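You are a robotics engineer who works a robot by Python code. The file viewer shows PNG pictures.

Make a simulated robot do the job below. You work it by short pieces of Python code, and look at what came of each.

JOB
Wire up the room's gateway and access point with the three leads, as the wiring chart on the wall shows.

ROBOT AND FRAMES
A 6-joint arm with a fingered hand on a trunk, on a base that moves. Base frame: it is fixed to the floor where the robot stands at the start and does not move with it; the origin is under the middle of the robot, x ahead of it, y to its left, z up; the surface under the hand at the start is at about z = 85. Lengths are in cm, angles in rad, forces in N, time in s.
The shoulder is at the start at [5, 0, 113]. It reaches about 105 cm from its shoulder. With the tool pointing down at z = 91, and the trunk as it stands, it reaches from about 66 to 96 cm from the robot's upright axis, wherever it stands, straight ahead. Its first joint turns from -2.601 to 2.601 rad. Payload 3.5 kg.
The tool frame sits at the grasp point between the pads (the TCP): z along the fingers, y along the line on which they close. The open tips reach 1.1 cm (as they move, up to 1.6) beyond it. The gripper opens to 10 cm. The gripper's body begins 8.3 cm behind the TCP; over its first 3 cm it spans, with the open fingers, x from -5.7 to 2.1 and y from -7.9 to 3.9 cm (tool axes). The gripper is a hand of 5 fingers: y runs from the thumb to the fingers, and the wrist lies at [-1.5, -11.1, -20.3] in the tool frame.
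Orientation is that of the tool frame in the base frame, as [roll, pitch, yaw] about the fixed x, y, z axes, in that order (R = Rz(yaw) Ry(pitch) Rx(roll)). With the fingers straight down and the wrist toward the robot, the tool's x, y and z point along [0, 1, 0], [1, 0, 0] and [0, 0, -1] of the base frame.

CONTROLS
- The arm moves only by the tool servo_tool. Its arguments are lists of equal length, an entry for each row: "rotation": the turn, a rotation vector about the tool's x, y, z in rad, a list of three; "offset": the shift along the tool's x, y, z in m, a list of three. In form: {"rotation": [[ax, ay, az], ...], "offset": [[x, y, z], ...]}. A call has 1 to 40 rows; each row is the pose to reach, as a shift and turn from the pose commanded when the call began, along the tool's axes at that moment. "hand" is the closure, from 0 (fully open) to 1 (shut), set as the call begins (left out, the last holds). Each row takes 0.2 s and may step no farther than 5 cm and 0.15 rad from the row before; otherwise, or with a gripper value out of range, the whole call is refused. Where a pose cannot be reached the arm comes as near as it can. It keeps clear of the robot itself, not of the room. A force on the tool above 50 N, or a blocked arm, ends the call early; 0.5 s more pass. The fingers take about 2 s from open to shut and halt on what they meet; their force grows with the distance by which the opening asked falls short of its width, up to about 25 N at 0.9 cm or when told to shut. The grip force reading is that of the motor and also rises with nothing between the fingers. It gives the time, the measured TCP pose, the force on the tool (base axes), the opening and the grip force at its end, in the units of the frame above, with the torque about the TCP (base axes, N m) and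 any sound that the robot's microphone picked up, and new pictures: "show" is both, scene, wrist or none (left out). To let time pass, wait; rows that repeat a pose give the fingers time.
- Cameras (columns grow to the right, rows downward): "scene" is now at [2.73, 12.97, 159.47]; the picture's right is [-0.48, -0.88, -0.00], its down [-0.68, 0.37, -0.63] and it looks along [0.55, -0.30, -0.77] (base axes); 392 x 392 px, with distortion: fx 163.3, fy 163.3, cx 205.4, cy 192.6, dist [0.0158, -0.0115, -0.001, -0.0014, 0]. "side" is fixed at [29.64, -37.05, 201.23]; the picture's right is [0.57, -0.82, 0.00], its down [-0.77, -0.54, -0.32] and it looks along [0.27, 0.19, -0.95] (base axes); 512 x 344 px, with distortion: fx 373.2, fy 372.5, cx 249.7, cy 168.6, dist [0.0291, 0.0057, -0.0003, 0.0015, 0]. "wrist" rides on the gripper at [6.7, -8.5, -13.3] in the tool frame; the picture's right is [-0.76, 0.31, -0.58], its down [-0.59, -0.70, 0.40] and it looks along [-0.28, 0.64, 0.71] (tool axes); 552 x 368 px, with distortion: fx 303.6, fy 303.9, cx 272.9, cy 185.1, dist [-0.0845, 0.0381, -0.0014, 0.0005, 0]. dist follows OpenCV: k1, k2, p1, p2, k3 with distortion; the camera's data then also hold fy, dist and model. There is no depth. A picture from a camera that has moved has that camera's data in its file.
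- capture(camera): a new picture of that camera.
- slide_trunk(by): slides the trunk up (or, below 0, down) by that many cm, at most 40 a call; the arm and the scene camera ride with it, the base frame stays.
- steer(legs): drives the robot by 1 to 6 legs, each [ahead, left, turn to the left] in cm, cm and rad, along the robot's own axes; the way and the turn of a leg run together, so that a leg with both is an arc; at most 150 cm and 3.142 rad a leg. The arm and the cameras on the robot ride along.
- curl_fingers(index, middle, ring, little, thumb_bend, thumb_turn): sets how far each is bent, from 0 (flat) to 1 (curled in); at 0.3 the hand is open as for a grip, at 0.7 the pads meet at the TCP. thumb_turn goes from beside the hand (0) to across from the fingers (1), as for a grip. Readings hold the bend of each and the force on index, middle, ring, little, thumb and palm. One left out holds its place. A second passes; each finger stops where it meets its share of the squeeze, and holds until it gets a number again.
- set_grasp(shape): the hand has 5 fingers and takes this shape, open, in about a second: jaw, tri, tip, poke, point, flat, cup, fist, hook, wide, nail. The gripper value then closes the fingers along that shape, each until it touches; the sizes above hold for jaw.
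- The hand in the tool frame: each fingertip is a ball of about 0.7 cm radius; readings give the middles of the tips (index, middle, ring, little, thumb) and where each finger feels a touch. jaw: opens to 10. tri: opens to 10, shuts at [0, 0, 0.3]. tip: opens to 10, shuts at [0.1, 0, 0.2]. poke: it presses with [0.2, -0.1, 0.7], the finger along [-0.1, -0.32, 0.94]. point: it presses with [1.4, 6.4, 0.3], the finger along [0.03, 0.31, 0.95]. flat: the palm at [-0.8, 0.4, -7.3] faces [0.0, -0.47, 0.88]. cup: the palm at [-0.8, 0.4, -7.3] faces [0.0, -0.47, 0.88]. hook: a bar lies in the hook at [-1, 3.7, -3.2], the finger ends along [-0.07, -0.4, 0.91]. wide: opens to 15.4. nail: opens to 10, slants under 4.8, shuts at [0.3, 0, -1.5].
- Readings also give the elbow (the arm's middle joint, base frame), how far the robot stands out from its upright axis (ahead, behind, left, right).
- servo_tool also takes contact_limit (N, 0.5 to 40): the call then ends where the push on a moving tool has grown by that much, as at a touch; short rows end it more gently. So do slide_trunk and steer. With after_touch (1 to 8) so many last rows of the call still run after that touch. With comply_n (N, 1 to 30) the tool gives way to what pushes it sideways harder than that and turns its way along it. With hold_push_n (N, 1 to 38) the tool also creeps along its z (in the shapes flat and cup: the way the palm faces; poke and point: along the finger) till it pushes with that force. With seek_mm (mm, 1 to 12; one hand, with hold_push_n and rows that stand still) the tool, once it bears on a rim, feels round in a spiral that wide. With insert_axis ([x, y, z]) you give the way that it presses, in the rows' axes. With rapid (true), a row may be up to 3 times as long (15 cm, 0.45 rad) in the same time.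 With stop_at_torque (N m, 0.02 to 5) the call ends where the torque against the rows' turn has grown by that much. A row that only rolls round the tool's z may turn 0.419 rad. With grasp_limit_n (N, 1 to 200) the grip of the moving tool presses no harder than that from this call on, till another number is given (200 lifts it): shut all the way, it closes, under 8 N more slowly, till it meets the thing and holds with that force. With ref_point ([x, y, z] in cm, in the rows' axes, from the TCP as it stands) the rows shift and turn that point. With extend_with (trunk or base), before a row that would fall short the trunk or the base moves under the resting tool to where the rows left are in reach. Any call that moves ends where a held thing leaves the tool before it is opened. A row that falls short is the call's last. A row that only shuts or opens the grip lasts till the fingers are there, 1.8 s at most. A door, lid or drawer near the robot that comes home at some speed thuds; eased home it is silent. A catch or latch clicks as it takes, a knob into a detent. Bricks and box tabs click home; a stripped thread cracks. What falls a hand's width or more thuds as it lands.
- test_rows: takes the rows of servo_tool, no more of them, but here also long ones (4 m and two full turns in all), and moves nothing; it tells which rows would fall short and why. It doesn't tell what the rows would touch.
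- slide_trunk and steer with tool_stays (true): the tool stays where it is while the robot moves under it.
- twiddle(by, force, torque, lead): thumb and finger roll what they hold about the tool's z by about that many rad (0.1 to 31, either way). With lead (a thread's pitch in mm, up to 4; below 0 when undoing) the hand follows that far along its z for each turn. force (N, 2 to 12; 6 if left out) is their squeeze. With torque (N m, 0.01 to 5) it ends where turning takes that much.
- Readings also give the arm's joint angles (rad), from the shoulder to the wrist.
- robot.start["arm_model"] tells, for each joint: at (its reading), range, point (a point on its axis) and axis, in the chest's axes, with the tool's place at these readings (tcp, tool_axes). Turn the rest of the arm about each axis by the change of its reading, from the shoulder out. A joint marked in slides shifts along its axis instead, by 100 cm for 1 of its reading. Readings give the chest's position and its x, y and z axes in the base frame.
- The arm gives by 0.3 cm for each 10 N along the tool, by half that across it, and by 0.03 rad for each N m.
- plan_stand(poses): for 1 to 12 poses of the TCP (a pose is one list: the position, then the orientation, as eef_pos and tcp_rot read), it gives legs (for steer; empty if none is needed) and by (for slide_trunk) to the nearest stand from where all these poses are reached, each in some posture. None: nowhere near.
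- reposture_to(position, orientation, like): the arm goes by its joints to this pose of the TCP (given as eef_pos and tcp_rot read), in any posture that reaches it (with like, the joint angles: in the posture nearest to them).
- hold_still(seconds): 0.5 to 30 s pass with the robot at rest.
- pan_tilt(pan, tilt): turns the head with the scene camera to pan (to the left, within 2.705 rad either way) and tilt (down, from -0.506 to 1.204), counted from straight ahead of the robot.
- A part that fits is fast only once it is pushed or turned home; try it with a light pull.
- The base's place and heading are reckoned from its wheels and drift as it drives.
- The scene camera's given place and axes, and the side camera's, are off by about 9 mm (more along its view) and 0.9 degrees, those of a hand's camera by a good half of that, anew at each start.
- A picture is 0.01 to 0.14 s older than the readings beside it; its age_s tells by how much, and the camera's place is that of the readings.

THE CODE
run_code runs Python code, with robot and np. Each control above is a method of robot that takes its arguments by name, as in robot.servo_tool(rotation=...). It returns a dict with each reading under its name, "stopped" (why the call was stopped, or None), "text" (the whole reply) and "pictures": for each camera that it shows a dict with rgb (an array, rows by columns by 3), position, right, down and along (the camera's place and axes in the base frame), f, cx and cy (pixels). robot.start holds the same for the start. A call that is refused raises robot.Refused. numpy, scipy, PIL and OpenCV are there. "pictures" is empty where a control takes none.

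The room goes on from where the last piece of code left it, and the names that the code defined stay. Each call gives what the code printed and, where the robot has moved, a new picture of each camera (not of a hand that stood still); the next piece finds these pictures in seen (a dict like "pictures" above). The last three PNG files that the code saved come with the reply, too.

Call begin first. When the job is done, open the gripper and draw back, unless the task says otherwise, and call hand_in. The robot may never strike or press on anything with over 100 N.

Request:
begin()

```text
The code runs in /workdir/runs/start0.
t: 0.0
eef_pos: [54.51, -16.07, 127.48]
tcp_rot: [3.14, 0.0, 1.571]
wrist_force: [0.5, -0.1, -1.0]
wrist_torque: [-0.01, 0.02, 0.03]
opening: 10.0
grip_force: 0.1
shape: jaw
bend: [0.3, 0.3, 0.3, 0.3, 0.3, 0.98]
finger forces: [0.0, 0.0, 0.0, 0.0, 0.0, 0.1]
fingertips: [[0.69, 5.47, 0.0], [-1.06, 5.67, 0.43], [-2.82, 5.66, -0.02], [-4.35, 5.3, -2.11], [0.04, -5.83, 0.33]]
joint angles: [0.431, 2.258, 0.0, 0.068, 0.255, -1.655, -0.33]
elbow: [36.64, -14.26, 141.43]
trunk travel left (down, up): [-62.5, 8.5]
robot x, y, heading: [-0.07, -0.1, 0.001]
stands out: [61.6, 31.0, 31.0, 31.0]
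chest position: [-0.24, 0.03, 112.86]
chest axes: [[1.0, 0.0, 0.001], [0.0, 1.0, -0.0003], [-0.001, 0.0003, 1.0]]
head pan, tilt: [-0.503, 0.887]
at 0 s; pictures: scene, wrist, side
```

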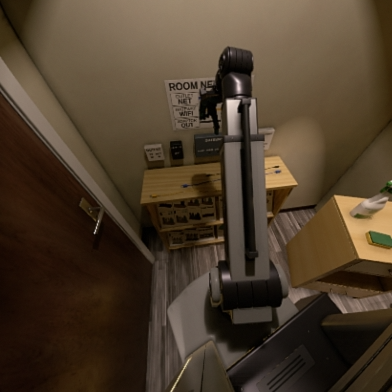

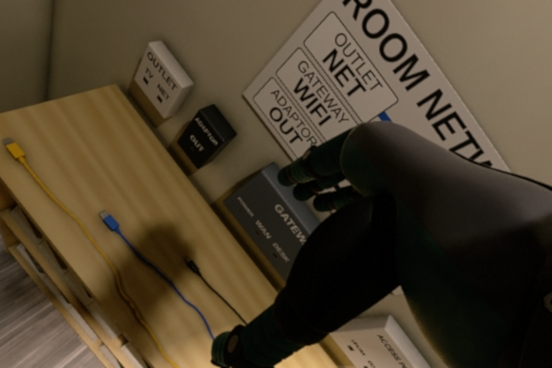

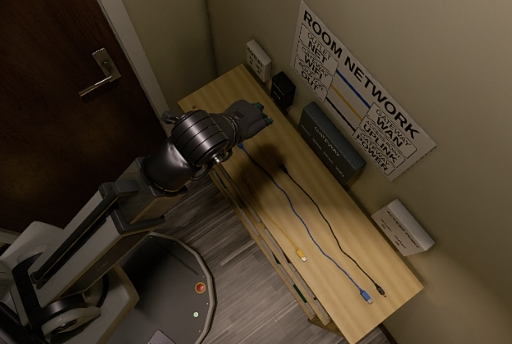

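```python
import cv2, pprint
from PIL import Image
print(robot.start.keys())
print(robot.start['arm_model'])
for k,p in robot.start['pictures'].items():
    print(k,{a:b for a,b in p.items() if a!='rgb'})
def save(img,name,s=2,gamma=1.0):
    im=img.astype(float)/255
    im=(im**gamma*255).clip(0,255).astype(np.uint8)
    im=cv2.resize(im,None,fx=s,fy=s,interpolation=cv2.INTER_CUBIC)
    Image.fromarray(im).save(name)
P=robot.start['pictures']
save(P['side']['rgb'],'side.png',3,0.7)
save(P['wrist']['rgb'],'wrist.png',3,0.7)
save(P['scene']['rgb'],'scene.png',3,0.7)
import time
```

```text
dict_keys(['stopped', 'text', 't', 'eef_pos', 'tcp_rot', 'wrist_force', 'wrist_torque', 'opening', 'grip_force', 'shape', 'bend', 'finger forces', 'fingertips', 'joint angles', 'elbow', 'trunk travel left (down, up)', 'robot x, y, heading', 'stands out', 'chest position', 'chest axes', 'head pan, tilt', 'pictures', 'arm_model'])
{'at': [0.43057, 2.25793, 0.0, 0.06807, 0.25464, -1.65475, -0.32969], 'range': [[-2.56563, 2.56563], [0.66323, 2.40855], [0.0, 0.0], [0.0, 0.33161], [-2.86234, 2.86234], [-2.00713, 2.00713], [-3.00197, 3.00197]], 'point': [[5.1, -0.03, -12.97], [5.11, -0.03, 0.03], [30.42, -11.65, 22.84], [36.61, -14.49, 28.41], [36.61, -14.49, 28.41], [43.64, -17.72, 34.75], [47.55, -17.72, 29.55]], 'axis': [[-0.001, 0.0003, -1.0], [-0.4173, -0.9088, 0.0002], [0.0, 0.0, 0.0], [0.7031, -0.3228, 0.6336], [0.7031, -0.3228, 0.6336], [-0.2588, -0.9461, -0.1947], [0.6011, 0.0001, -0.7992]], 'slides': [False, False, False, True, False, False, False], 'tcp': [54.74, -16.22, 14.44], 'tool_axes': [[0.0, 1.0, 0.0001], [1.0, 0.0, -0.0009], [-0.0009, 0.0001, -1.0]]}
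scene {'position': array([  2.73,  12.97, 159.47]), 'right': array([-4.824e-01, -8.760e-01, -2.000e-04]), 'down': array([-0.6783,  0.3737, -0.6327]), 'along': array([ 0.5543, -0.305 , -0.7744]), 'f': 163.3, 'cx': 205.4, 'cy': 192.6, 'fy': 163.3, 'dist': array([ 0.0158, -0.0115, -0.001 , -0.0014,  0.    ]), 'model': 'radial', 'age_s': 0.098}
wrist {'position': array([ 46.08,  -9.61, 140.81]), 'right': array([ 0.307 , -0.7564,  0.5775]), 'down': array([-0.7014, -0.59  , -0.3999]), 'along': array([ 0.6432, -0.2824, -0.7117]), 'f': 303.6, 'cx': 272.9, 'cy': 185.1, 'fy': 303.9, 'dist': array([-0.0845,  0.0381, -0.0014,  0.0005,  0.    ]), 'model': 'radial', 'age_s': 0.112}
side {'position': array([ 29.64, -37.05, 201.23]), 'right': array([ 0.5747, -0.8183,  0.    ]), 'down': array([-0.7741, -0.5437, -0.3243]), 'along': array([ 0.2654,  0.1864, -0.946 ]), 'f': 373.2, 'cx': 249.7, 'cy': 168.6, 'fy': 372.5, 'dist': array([ 0.0291,  0.0057, -0.0003,  0.0015,  0.    ]), 'model': 'radial', 'age_s': 0.093}
at 0 s; pictures: side.png, wrist.png, scene.png
```

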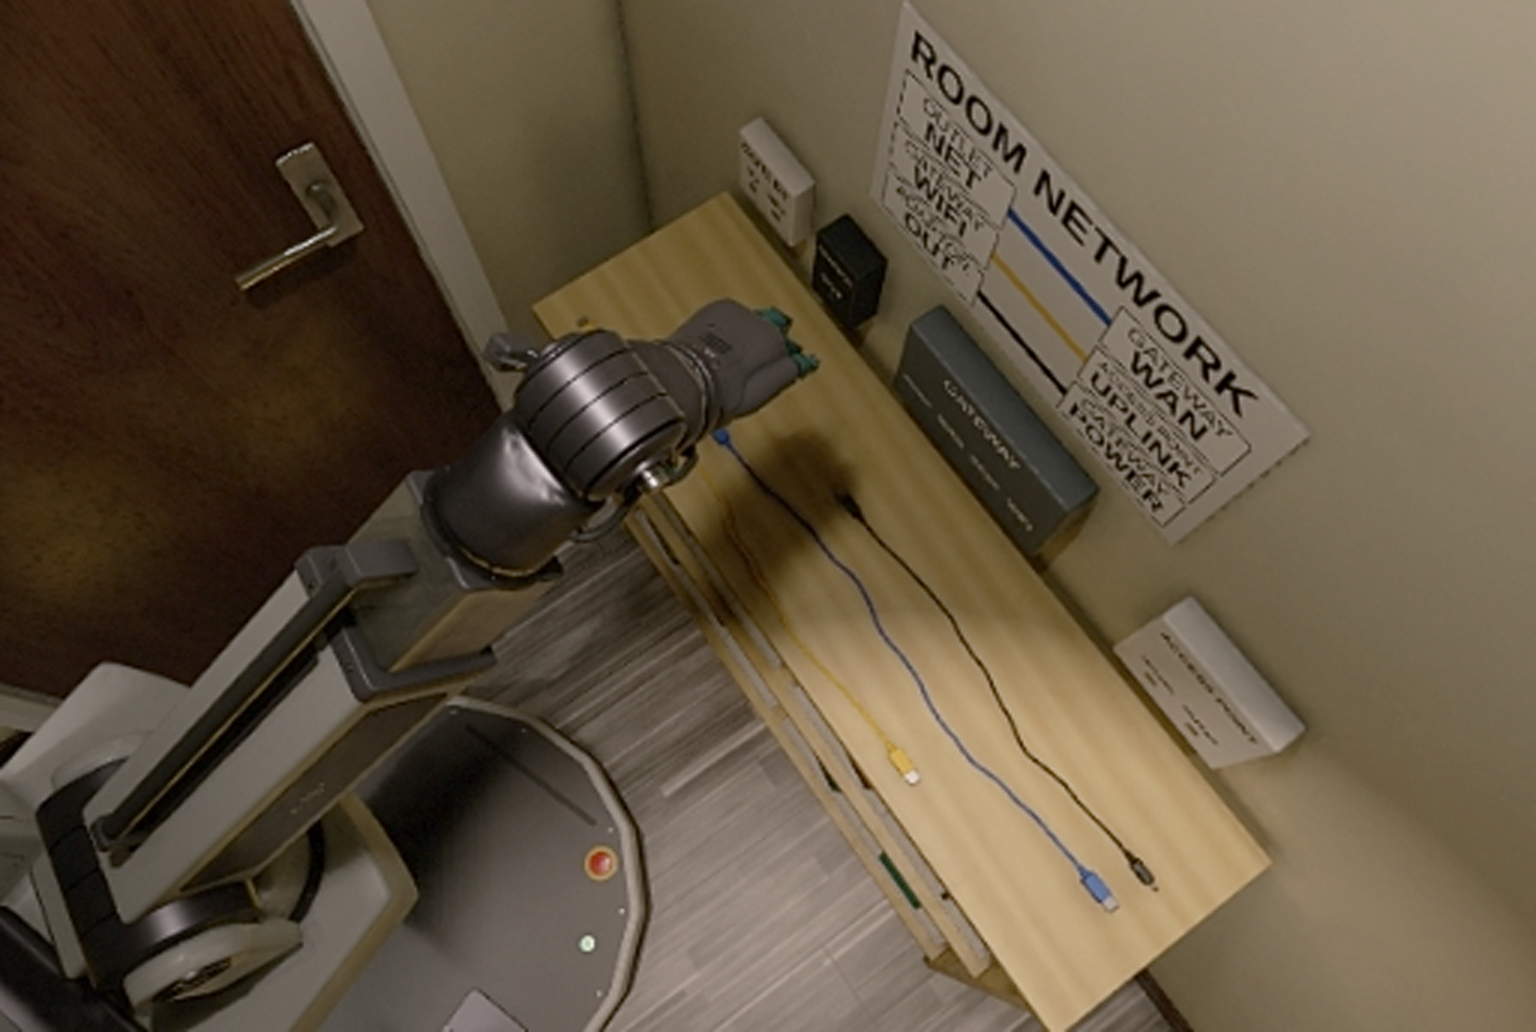

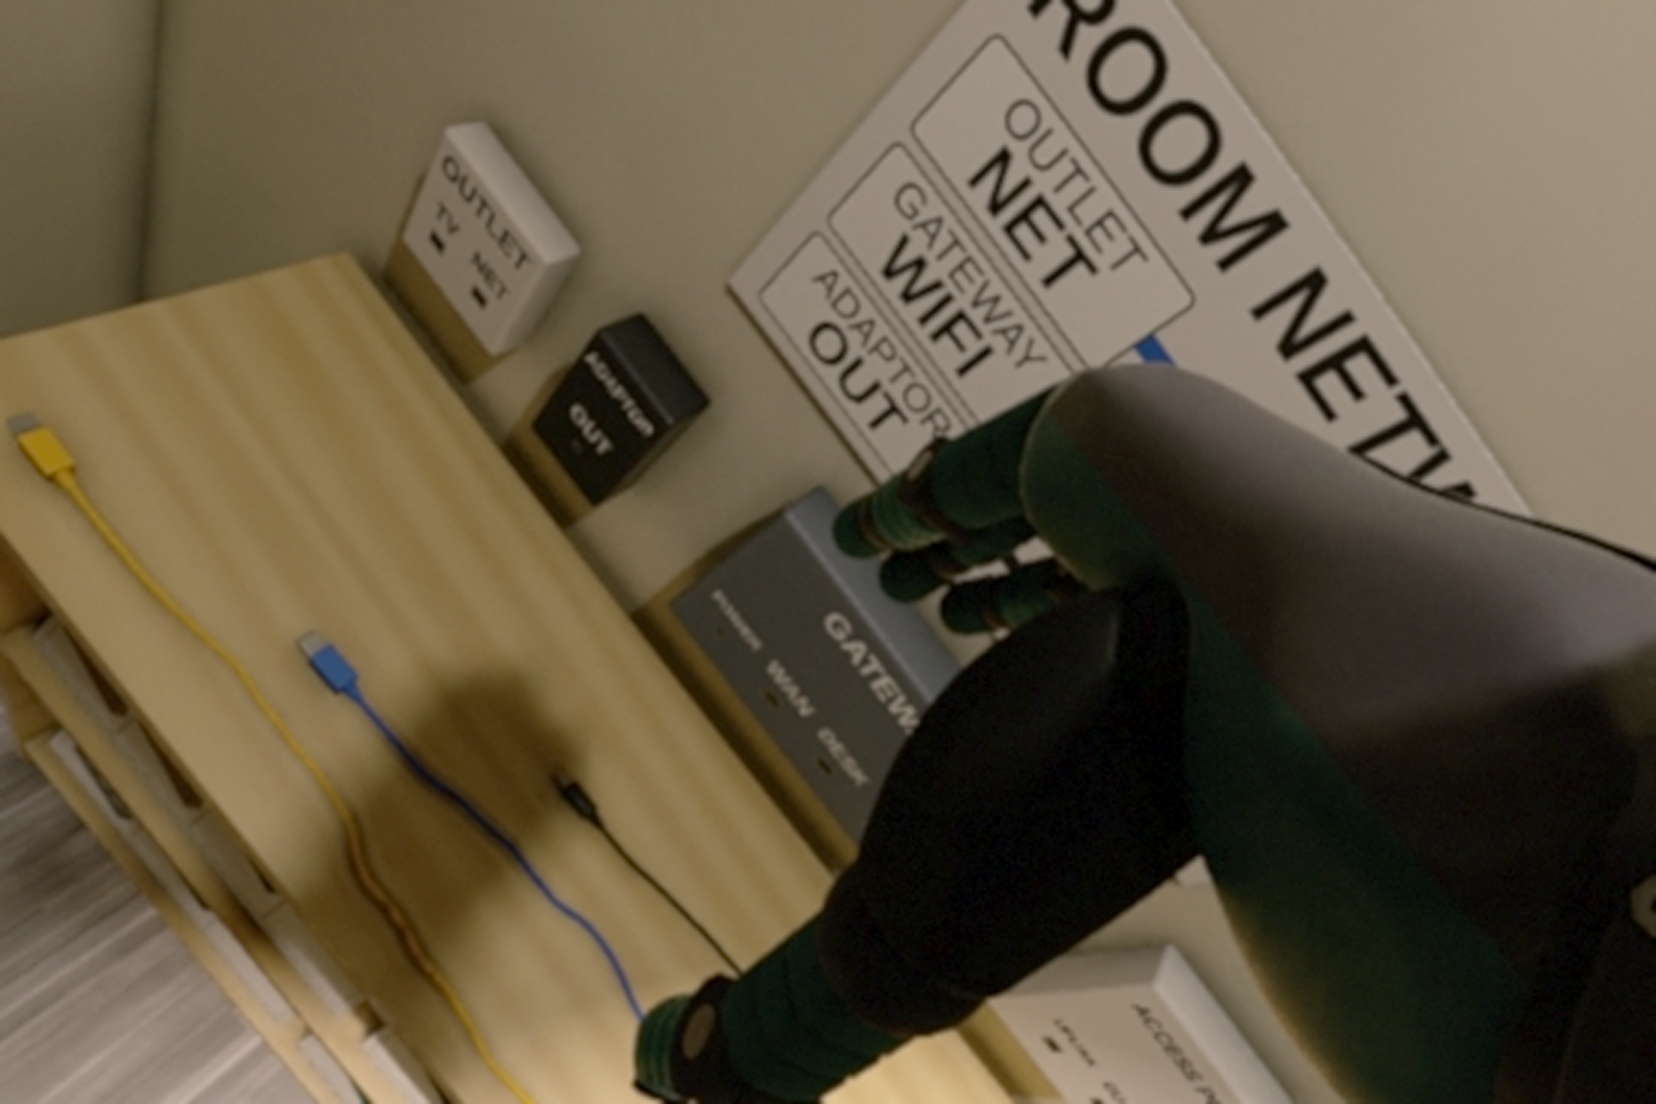

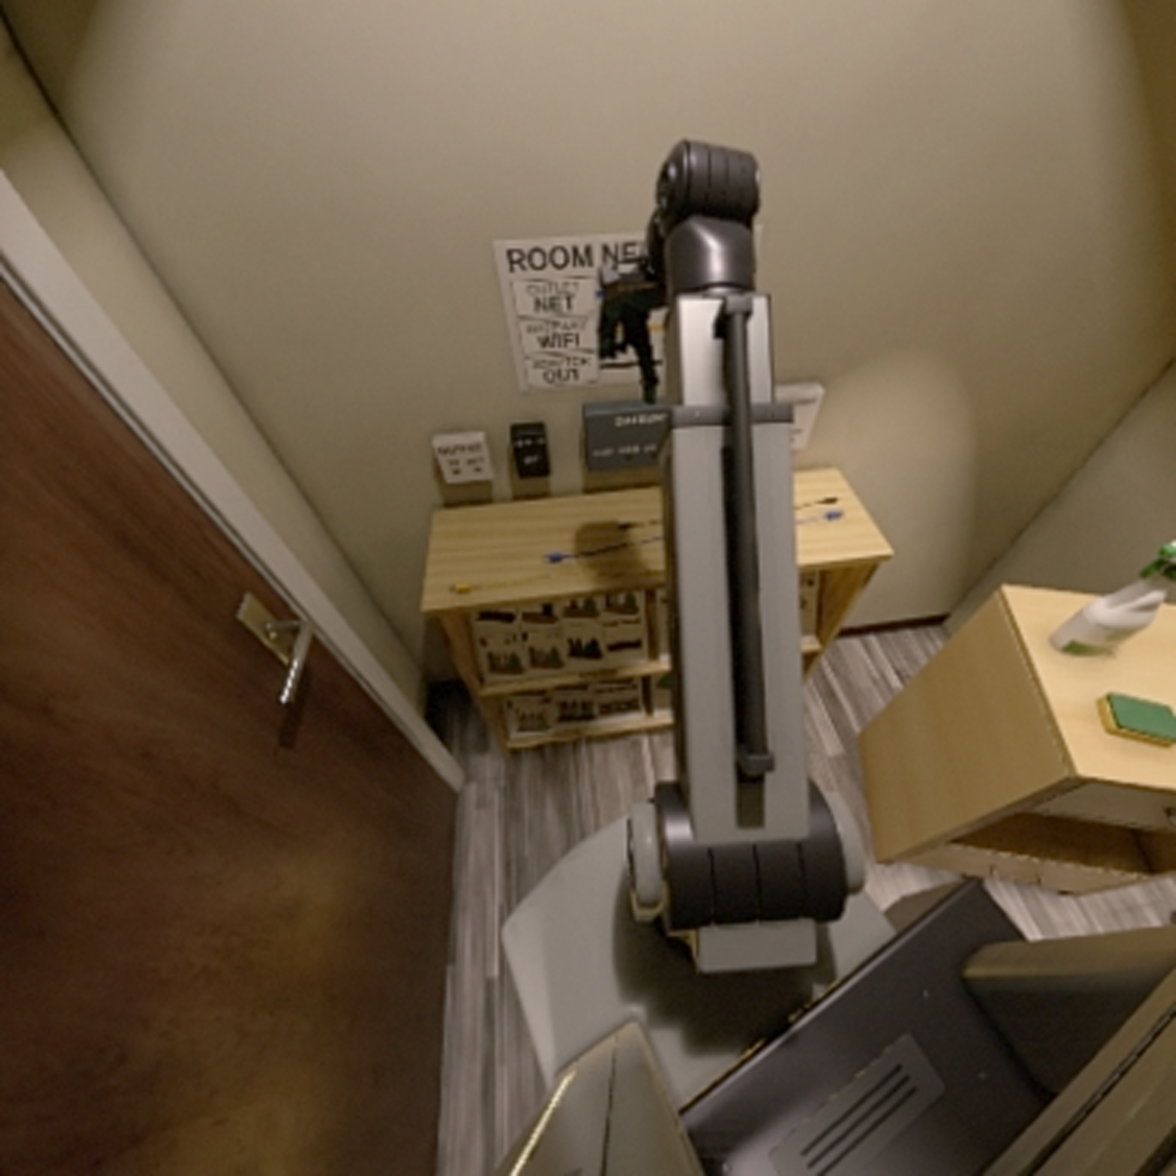

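```python
from scipy.spatial.transform import Rotation as Rot
np.set_printoptions(precision=3,suppress=True,linewidth=150)
def camR(p): 
    M=np.array([p['right'],p['down'],p['along']],float)
    U,S,Vt=np.linalg.svd(M); return U@Vt
def Kof(p): return np.array([[p['f'],0,p['cx']],[0,p['fy'],p['cy']],[0,0,1.]])
def ray(p,uv):
    n=cv2.undistortPointsIter(np.array([[uv]],float),Kof(p),np.array(p['dist'],float),None,None,(3,50,1e-9))[0,0]
    d=camR(p).T@np.array([n[0],n[1],1.]); return np.array(p['position'],float),d/np.linalg.norm(d)
def proj(p,X):
    X=np.atleast_2d(np.array(X,float)); Xc=(X-p['position'])@camR(p).T
    return cv2.projectPoints(Xc,np.zeros(3),np.zeros(3),Kof(p),np.array(p['dist'],float))[0][:,0]
def onplane(p,uv,n,d0):
    o,d=ray(p,uv); n=np.array(n,float); return o+d*(d0-o@n)/(d@n)
def onz(p,uv,z): return onplane(p,uv,[0,0,1],z)
def tri(obs):
    A=np.zeros((3,3));b=np.zeros(3)
    for p,uv in obs:
        o,d=ray(p,uv);M=np.eye(3)-np.outer(d,d);A+=M;b+=M@o
    X=np.linalg.solve(A,b)
    return X,[ (proj(p,X)[0]-uv).round(1).tolist() for p,uv in obs]
def u3(x,y,s=3): return ((x+0.5)/s-0.5,(y+0.5)/s-0.5)
S=P['side'];W=P['wrist'];C=P['scene']
print('far left corner',tri([(S,u3(728,192)),(W,u3(348,255)),(C,u3(433,511))]))
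print('far right',tri([(S,u3(1272,860)),(C,u3(835,469))]))
print('near left',tri([(S,u3(533,305)),(C,u3(421,610))]))
print('blue L',tri([(S,u3(722,436)),(W,u3(343,683)),(C,u3(560,557))]))
print('black L',tri([(S,u3(850,505)),(W,u3(578,798)),(C,u3(626,526))]))
print('blue R',tri([(S,u3(1095,888)),(C,u3(834,516))]))
print('chart LL',tri([(S,u3(872,195)),(W,u3(727,287)),(C,u3(522,390))]))
print('gateway top left front',tri([(S,u3(912,325)),(W,u3(785,513))]))
print('outlet NET',tri([(S,u3(777,214)),(W,u3(479,298)),(C,u3(478,473))]))
for nm,uv in dict(fl=(728,192),fr=(1272,860),nl=(533,305),nr=(1060,1040),bR=(1095,888),kR=(1140,868),yR=(902,762),kL=(850,505)).items(): print(nm,onz(S,u3(*uv),85))
```

```text
far left corner (array([92.368, 10.499, 85.293]), [[-0.5, 3.3], [3.7, -2.6], [-1.0, 0.1]])
far right (array([ 60.693, -77.186,  85.763]), [[0.1, 2.8], [-1.1, -0.4]])
near left (array([67.236, 19.768, 85.76 ]), [[0.7, 2.5], [-1.5, -0.6]])
blue L (array([65.478, -7.815, 87.192]), [[-0.7, 3.4], [2.8, -2.2], [-1.2, -0.5]])
black L (array([ 67.21 , -23.484,  86.571]), [[-0.9, 2.8], [3.9, -0.1], [-1.6, -0.2]])
blue R (array([ 48.323, -64.312,  86.696]), [[-0.1, 2.9], [-1.2, -0.5]])
chart LL (array([ 85.647, -11.476, 110.833]), [[-0.5, 4.6], [7.0, -3.8], [-1.7, 0.6]])
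gateway top left front (array([ 80.046, -20.613, 105.081]), [[0.1, 2.3], [0.2, -3.9]])
outlet NET (array([87.433, -0.012, 95.477]), [[-0.0, 4.2], [3.3, -2.0], [-1.7, -0.3]])
fl [93.751 11.269 85.   ]
fr [ 61.606 -77.077  85.   ]
nl [68.092 20.956 85.   ]
nr [ 35.648 -68.194  85.   ]
bR [ 49.319 -64.339  85.   ]
kR [ 53.491 -67.006  85.   ]
yR [ 48.643 -42.54   85.   ]
kL [ 68.72  -22.999  85.   ]
at 0 s; pictures: none, as the robot has not moved
```

```python
import pickle
a0=-0.348
N=np.array([np.cos(a0),np.sin(a0),0]);T=np.array([-np.sin(a0),np.cos(a0),0]);Z=np.array([0,0,1.])
WB=np.array([N,T,Z]).T   # wall->base
def w2b(p): return WB@np.array(p,float)
def b2w(p): return np.array(p,float)@WB
last=robot.start
def cur(r=None):
    r=r or last
    return np.array(r['eef_pos'],float),Rot.from_euler('xyz',r['tcp_rot']).as_matrix()
def rep(r,full=False):
    global last
    last=r
    p,R=cur(r)
    print('t',r['t'],'stop',r['stopped'],'| pw',b2w(p).round(2),'Fw',b2w(r['wrist_force']).round(1),'open',r['opening'],'grip',r['grip_force'],'ff',r.get('finger forces'))
    if full: print(r['text'])
    return r
def rows_to(p1,R1,p0=None,R0=None,step=3.0,rstep=0.1,nmin=1):
    if p0 is None: p0,R0=cur()
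    dp=R0.T@(np.array(p1)-p0); rv=Rot.from_matrix(R0.T@R1).as_rotvec()
    n=max(nmin,int(np.ceil(np.linalg.norm(dp)/step)),int(np.ceil(np.linalg.norm(rv)/rstep)))
    return [(rv*(i+1)/n).tolist() for i in range(n)],[(dp/100*(i+1)/n).tolist() for i in range(n)]
def goto(pw,R1=None,step=3.0,rstep=0.1,test=True,**kw):
    p0,R0=cur()
    if R1 is None: R1=R0
    ro,of=rows_to(w2b(pw),R1,step=step,rstep=rstep)
    if len(ro)>40:
        k=len(ro)//2
        pm=p0+R0@np.array(of[k])*100; Rm=R0@Rot.from_rotvec(ro[k]).as_matrix()
        r=goto(b2w(pm),Rm,step,rstep,test,**kw)
        if r['stopped']: return r
        return goto(pw,R1,step,rstep,test,**kw)
    return rep(robot.servo_tool(rotation=ro,offset=of,**kw))
def trow(pw,R1):
    ro,of=rows_to(w2b(pw),R1,step=4.9,rstep=0.14)
    r=robot.test_rows(rotation=ro,offset=of); return r
def Rw(yaw=0,tilt=0,roll=0):
    # yaw: direction of plug axis (tool x) in wall frame from N towards T (deg); tilt: fingers lean toward that direction; roll about the plug axis
    y=np.radians(yaw); x=np.array([np.cos(y),np.sin(y),0]); z=np.array([0,0,-1.]); R=np.array([x,np.cross(z,x),z]).T
    return WB@R@Rot.from_euler('x',roll,degrees=True).as_matrix()@Rot.from_euler('y',tilt,degrees=True).as_matrix()
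shots={}
def snap(name,cam='wrist',n=1):
    ims=[]
    for i in range(n):
        r=robot.capture(camera=cam); ims.append(r['pictures'][cam]['rgb'].astype(float))
    p=dict(r['pictures'][cam]); p['rgb']=np.mean(ims,0)
    p['tcp'],p['R']=cur(); p['tips']=last.get('fingertips')
    shots[name]=p; return p
for sh in ['tri','tip','nail','jaw']:
    r=robot.set_grasp(shape=sh); rep(r); print(sh,r['bend'],r['fingertips'])
print(Rw(90))
print(trow([64,22,106],Rw(90))['text'])
```

```text
t 0.9 stop None | pw [ 56.69   3.46 127.51] Fw [-0.3  0.2 -0.6] open 9.97 grip 0.1 ff [0.1, 0.0, 0.0, 0.0, 0.1, 0.0]
tri [0.31, 0.3, 0.9, 0.91, 0.29, 0.98] [[0.89, 5.47, 0.02], [-0.96, 5.74, 0.41], [-2.37, -1.58, -3.4], [-3.48, -1.32, -4.06], [0.04, -5.83, 0.33]]
t 1.8 stop None | pw [ 56.69   3.46 127.5 ] Fw [ 0.7  0.7 -0.8] open 9.97 grip 0.1 ff [0.1, 0.0, 0.0, 0.1, 0.0, 0.0]
tip [0.3, 0.89, 0.93, 0.95, 0.29, 0.98] [[0.16, 5.49, -0.08], [-0.86, -1.12, -2.82], [-2.38, -1.73, -4.01], [-3.23, -1.58, -4.78], [0.04, -5.83, 0.33]]
t 2.7 stop None | pw [ 56.69   3.46 127.5 ] Fw [-0.2 -0.2  0. ] open 9.97 grip 0.1 ff [0.1, 0.0, 0.0, 0.0, 0.1, 0.0]
nail [0.3, 0.91, 0.93, 0.96, 0.29, 0.98] [[0.16, 5.49, -0.08], [-0.94, -1.22, -3.21], [-2.37, -1.6, -4.08], [-3.39, -1.48, -4.92], [0.04, -5.83, 0.33]]
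t 3.6 stop None | pw [ 56.7    3.46 127.5 ] Fw [ 0.8  0.3 -0.3] open 9.89 grip 0.1 ff [0.1, 0.2, 0.1, 0.0, 0.0, 0.0]
jaw [0.32, 0.33, 0.35, 0.42, 0.29, 0.98] [[0.62, 5.53, 0.04], [-1.12, 5.29, 0.44], [-2.74, 4.9, 0.28], [-4.41, 4.23, -1.58], [0.04, -5.83, 0.33]]
[[ 0.341  0.94   0.   ]
 [ 0.94  -0.341  0.   ]
 [ 0.     0.    -1.   ]]
every row is in reach
fingertips at the last pose, as now bent (base frame): [[73.1, -2.6, 105.9], [72.4, -4.1, 105.5], [71.4, -5.6, 105.6], [70.4, -6.9, 107.5], [62.3, 0.7, 105.7]]
at 4 s; pictures: scene, wrist, side
```

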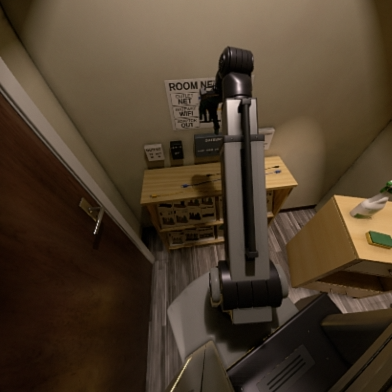

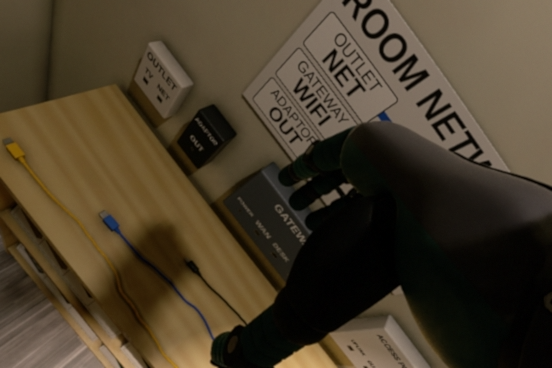

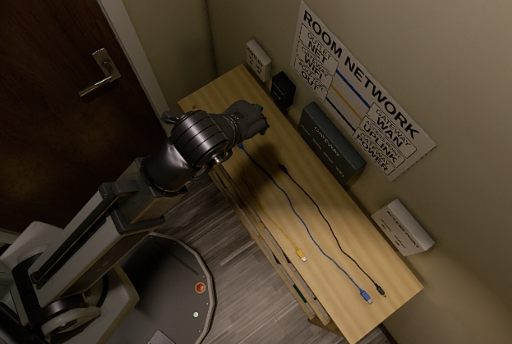

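```python
rep(robot.set_grasp(shape='tip'))
print('left wall floor corner',b2w(onz(C,u3(428,682),0)),b2w(onz(C,u3(462,790),0)))
print('door handle',b2w(tri([(S,u3(240,284)),(C,u3(283,700))])[0]))
print('cabinet corner',b2w(onz(C,u3(878,862),0)))
goto([66,16,108],Rw(90,0,0))
p=snap('v1',n=3); save(p['rgb'],'a.png',3,0.7)
print(last['joint angles'])
```

```text
t 4.5 stop None | pw [ 56.69   3.46 127.51] Fw [-0.6 -0.   0.1] open 9.98 grip 0.1 ff [0.0, 0.1, 0.0, 0.0, 0.1, 0.0]
left wall floor corner [90.214 67.177  0.   ] [50.728 53.562  0.   ]
door handle [ 31.697  50.72  102.322]
cabinet corner [ 12.314 -64.374   0.   ]
t 7.5 stop None | pw [ 66.04  15.97 107.83] Fw [-1.   0.1 -0.8] open 9.98 grip 0.0 ff [0.0, 0.0, 0.0, 0.0, 0.0, 0.0]
[0.103, 1.855, 0.0, 0.061, -0.154, -1.232, 0.248]
at 7 s; pictures: scene, wrist, side, a.png
```

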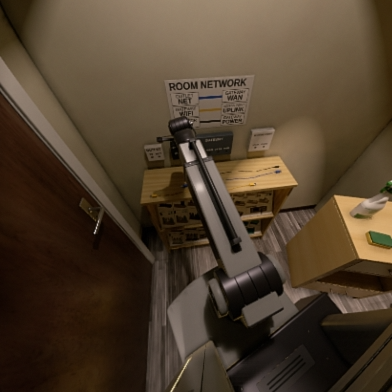

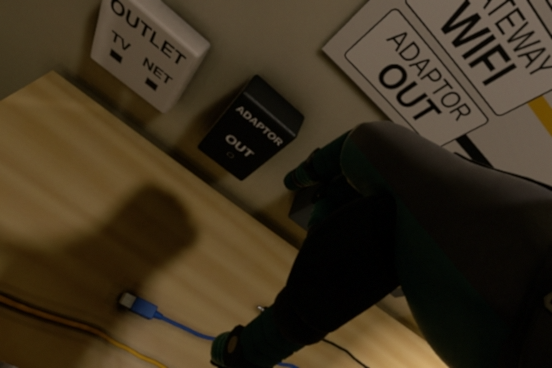

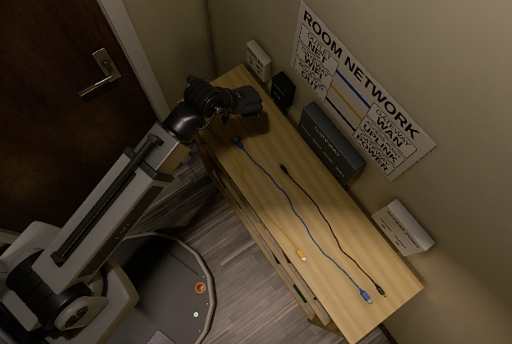

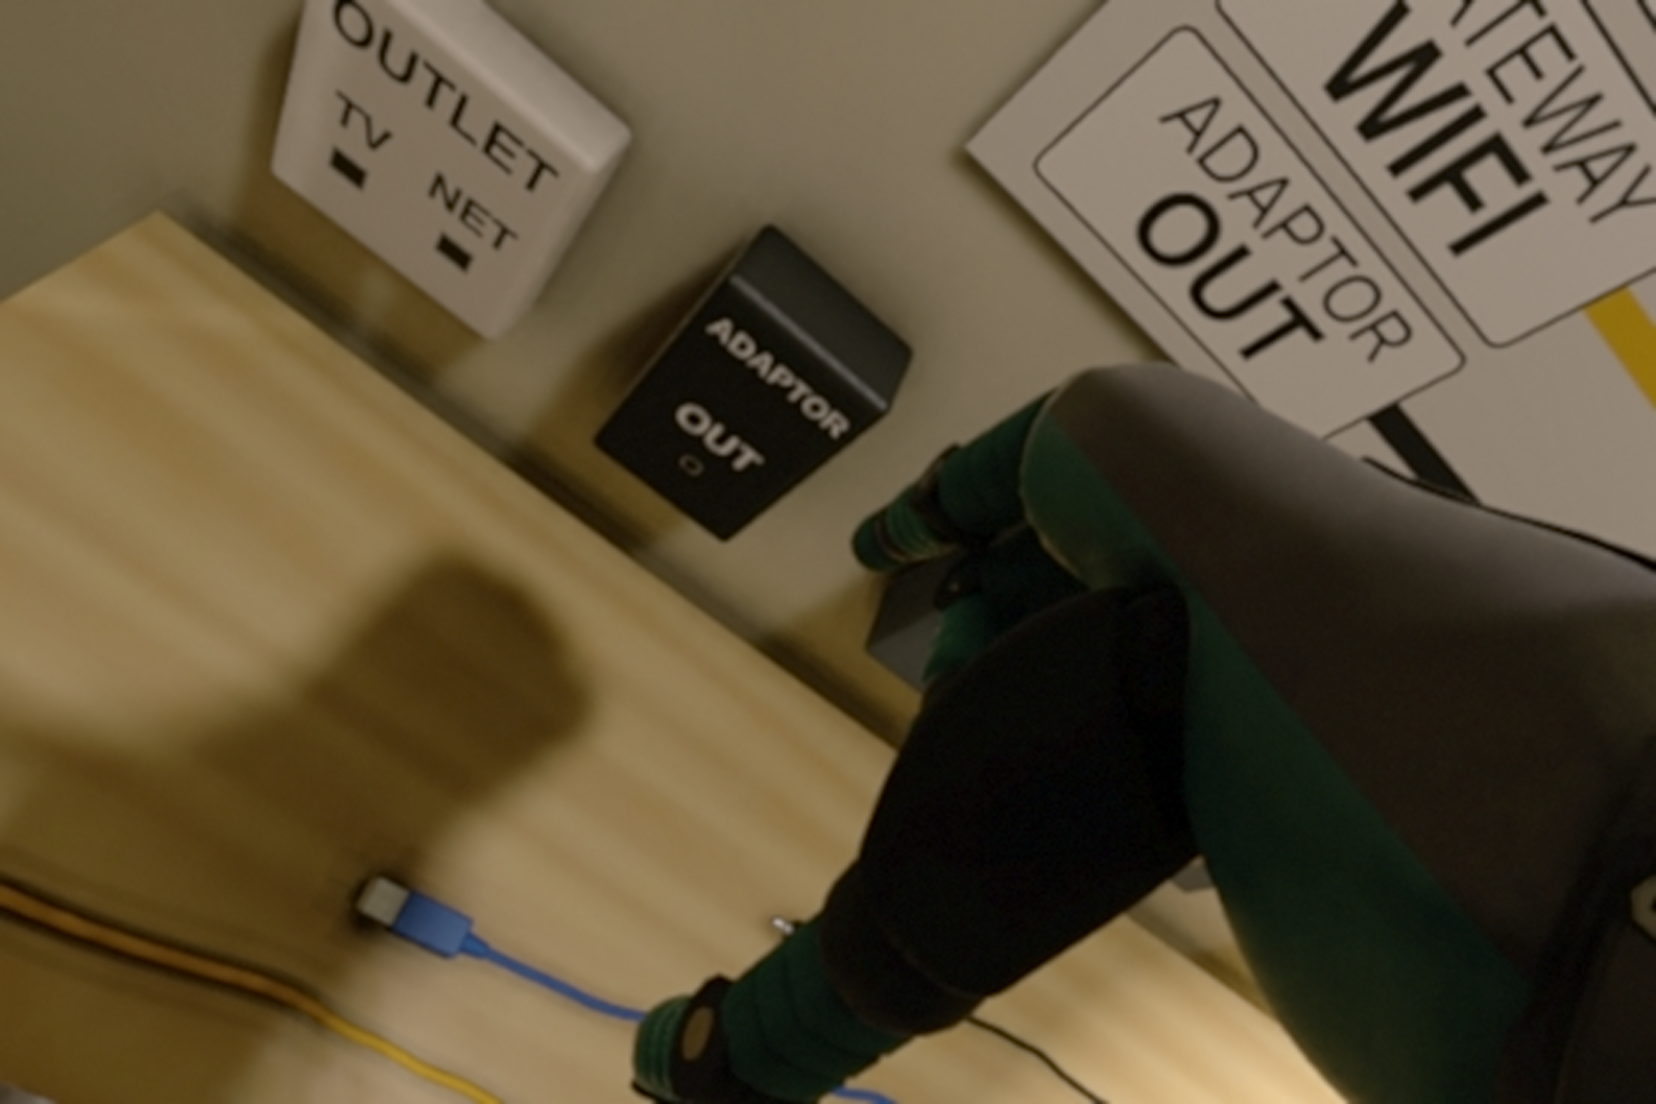

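```python
def rect(p,n0,trange,zrange,s=30,camfix=None):
    ts=np.arange(trange[0],trange[1],-1/s); zs=np.arange(zrange[0],zrange[1],-1/s)
    tt,zz=np.meshgrid(ts,zs); X=np.stack([np.full(tt.size,n0),tt.ravel(),zz.ravel()],1)@WB.T
    uv=proj(p,X).reshape(tt.shape+(2,)).astype(np.float32)
    return cv2.remap(p['rgb'].astype(np.float32),uv[...,0],uv[...,1],cv2.INTER_CUBIC)
goto([70,22,100],Rw(90,0,-25),hand=0.7)
p=snap('v2',n=3); save(p['rgb'],'a.png',3,0.7); print(last['joint angles'])
goto([71,5,100],Rw(90,0,-25))
p=snap('v3',n=3); save(p['rgb'],'b.png',3,0.7); print(last['joint angles'])
goto([72,-12,100],Rw(90,0,-25))
p=snap('v4',n=3); save(p['rgb'],'c.png',3,0.7); print(last['joint angles'])
```

```text
t 9.1 stop None | pw [ 70.18  21.94 100.14] Fw [0.5 0.5 0. ] open 3.73 grip 8.9 ff [0.0, 0.0, 0.0, 0.0, 0.1, 0.0]
[-0.033, 1.585, 0.0, 0.024, -0.604, -0.618, 0.698]
t 10.5 stop None | pw [ 70.66  12.41 100.19] Fw [-0.8 -0.3  0.2] open 3.11 grip 0.0 ff [0.1, 0.0, 0.1, 0.0, 0.0, 0.0]
[0.157, 1.59, 0.0, 0.003, -0.33, -0.545, 0.374]
t 11.1 stop None | pw [ 70.96  10.57 100.14] Fw [-0.2 -0.4 -0.3] open 3.12 grip 0.0 ff [0.0, 0.1, 0.0, 0.0, 0.1, 0.0]
[0.192, 1.59, 0.0, 0.003, -0.272, -0.534, 0.305]
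at 11 s; pictures: scene, wrist, side, a.png, b.png, c.png
```

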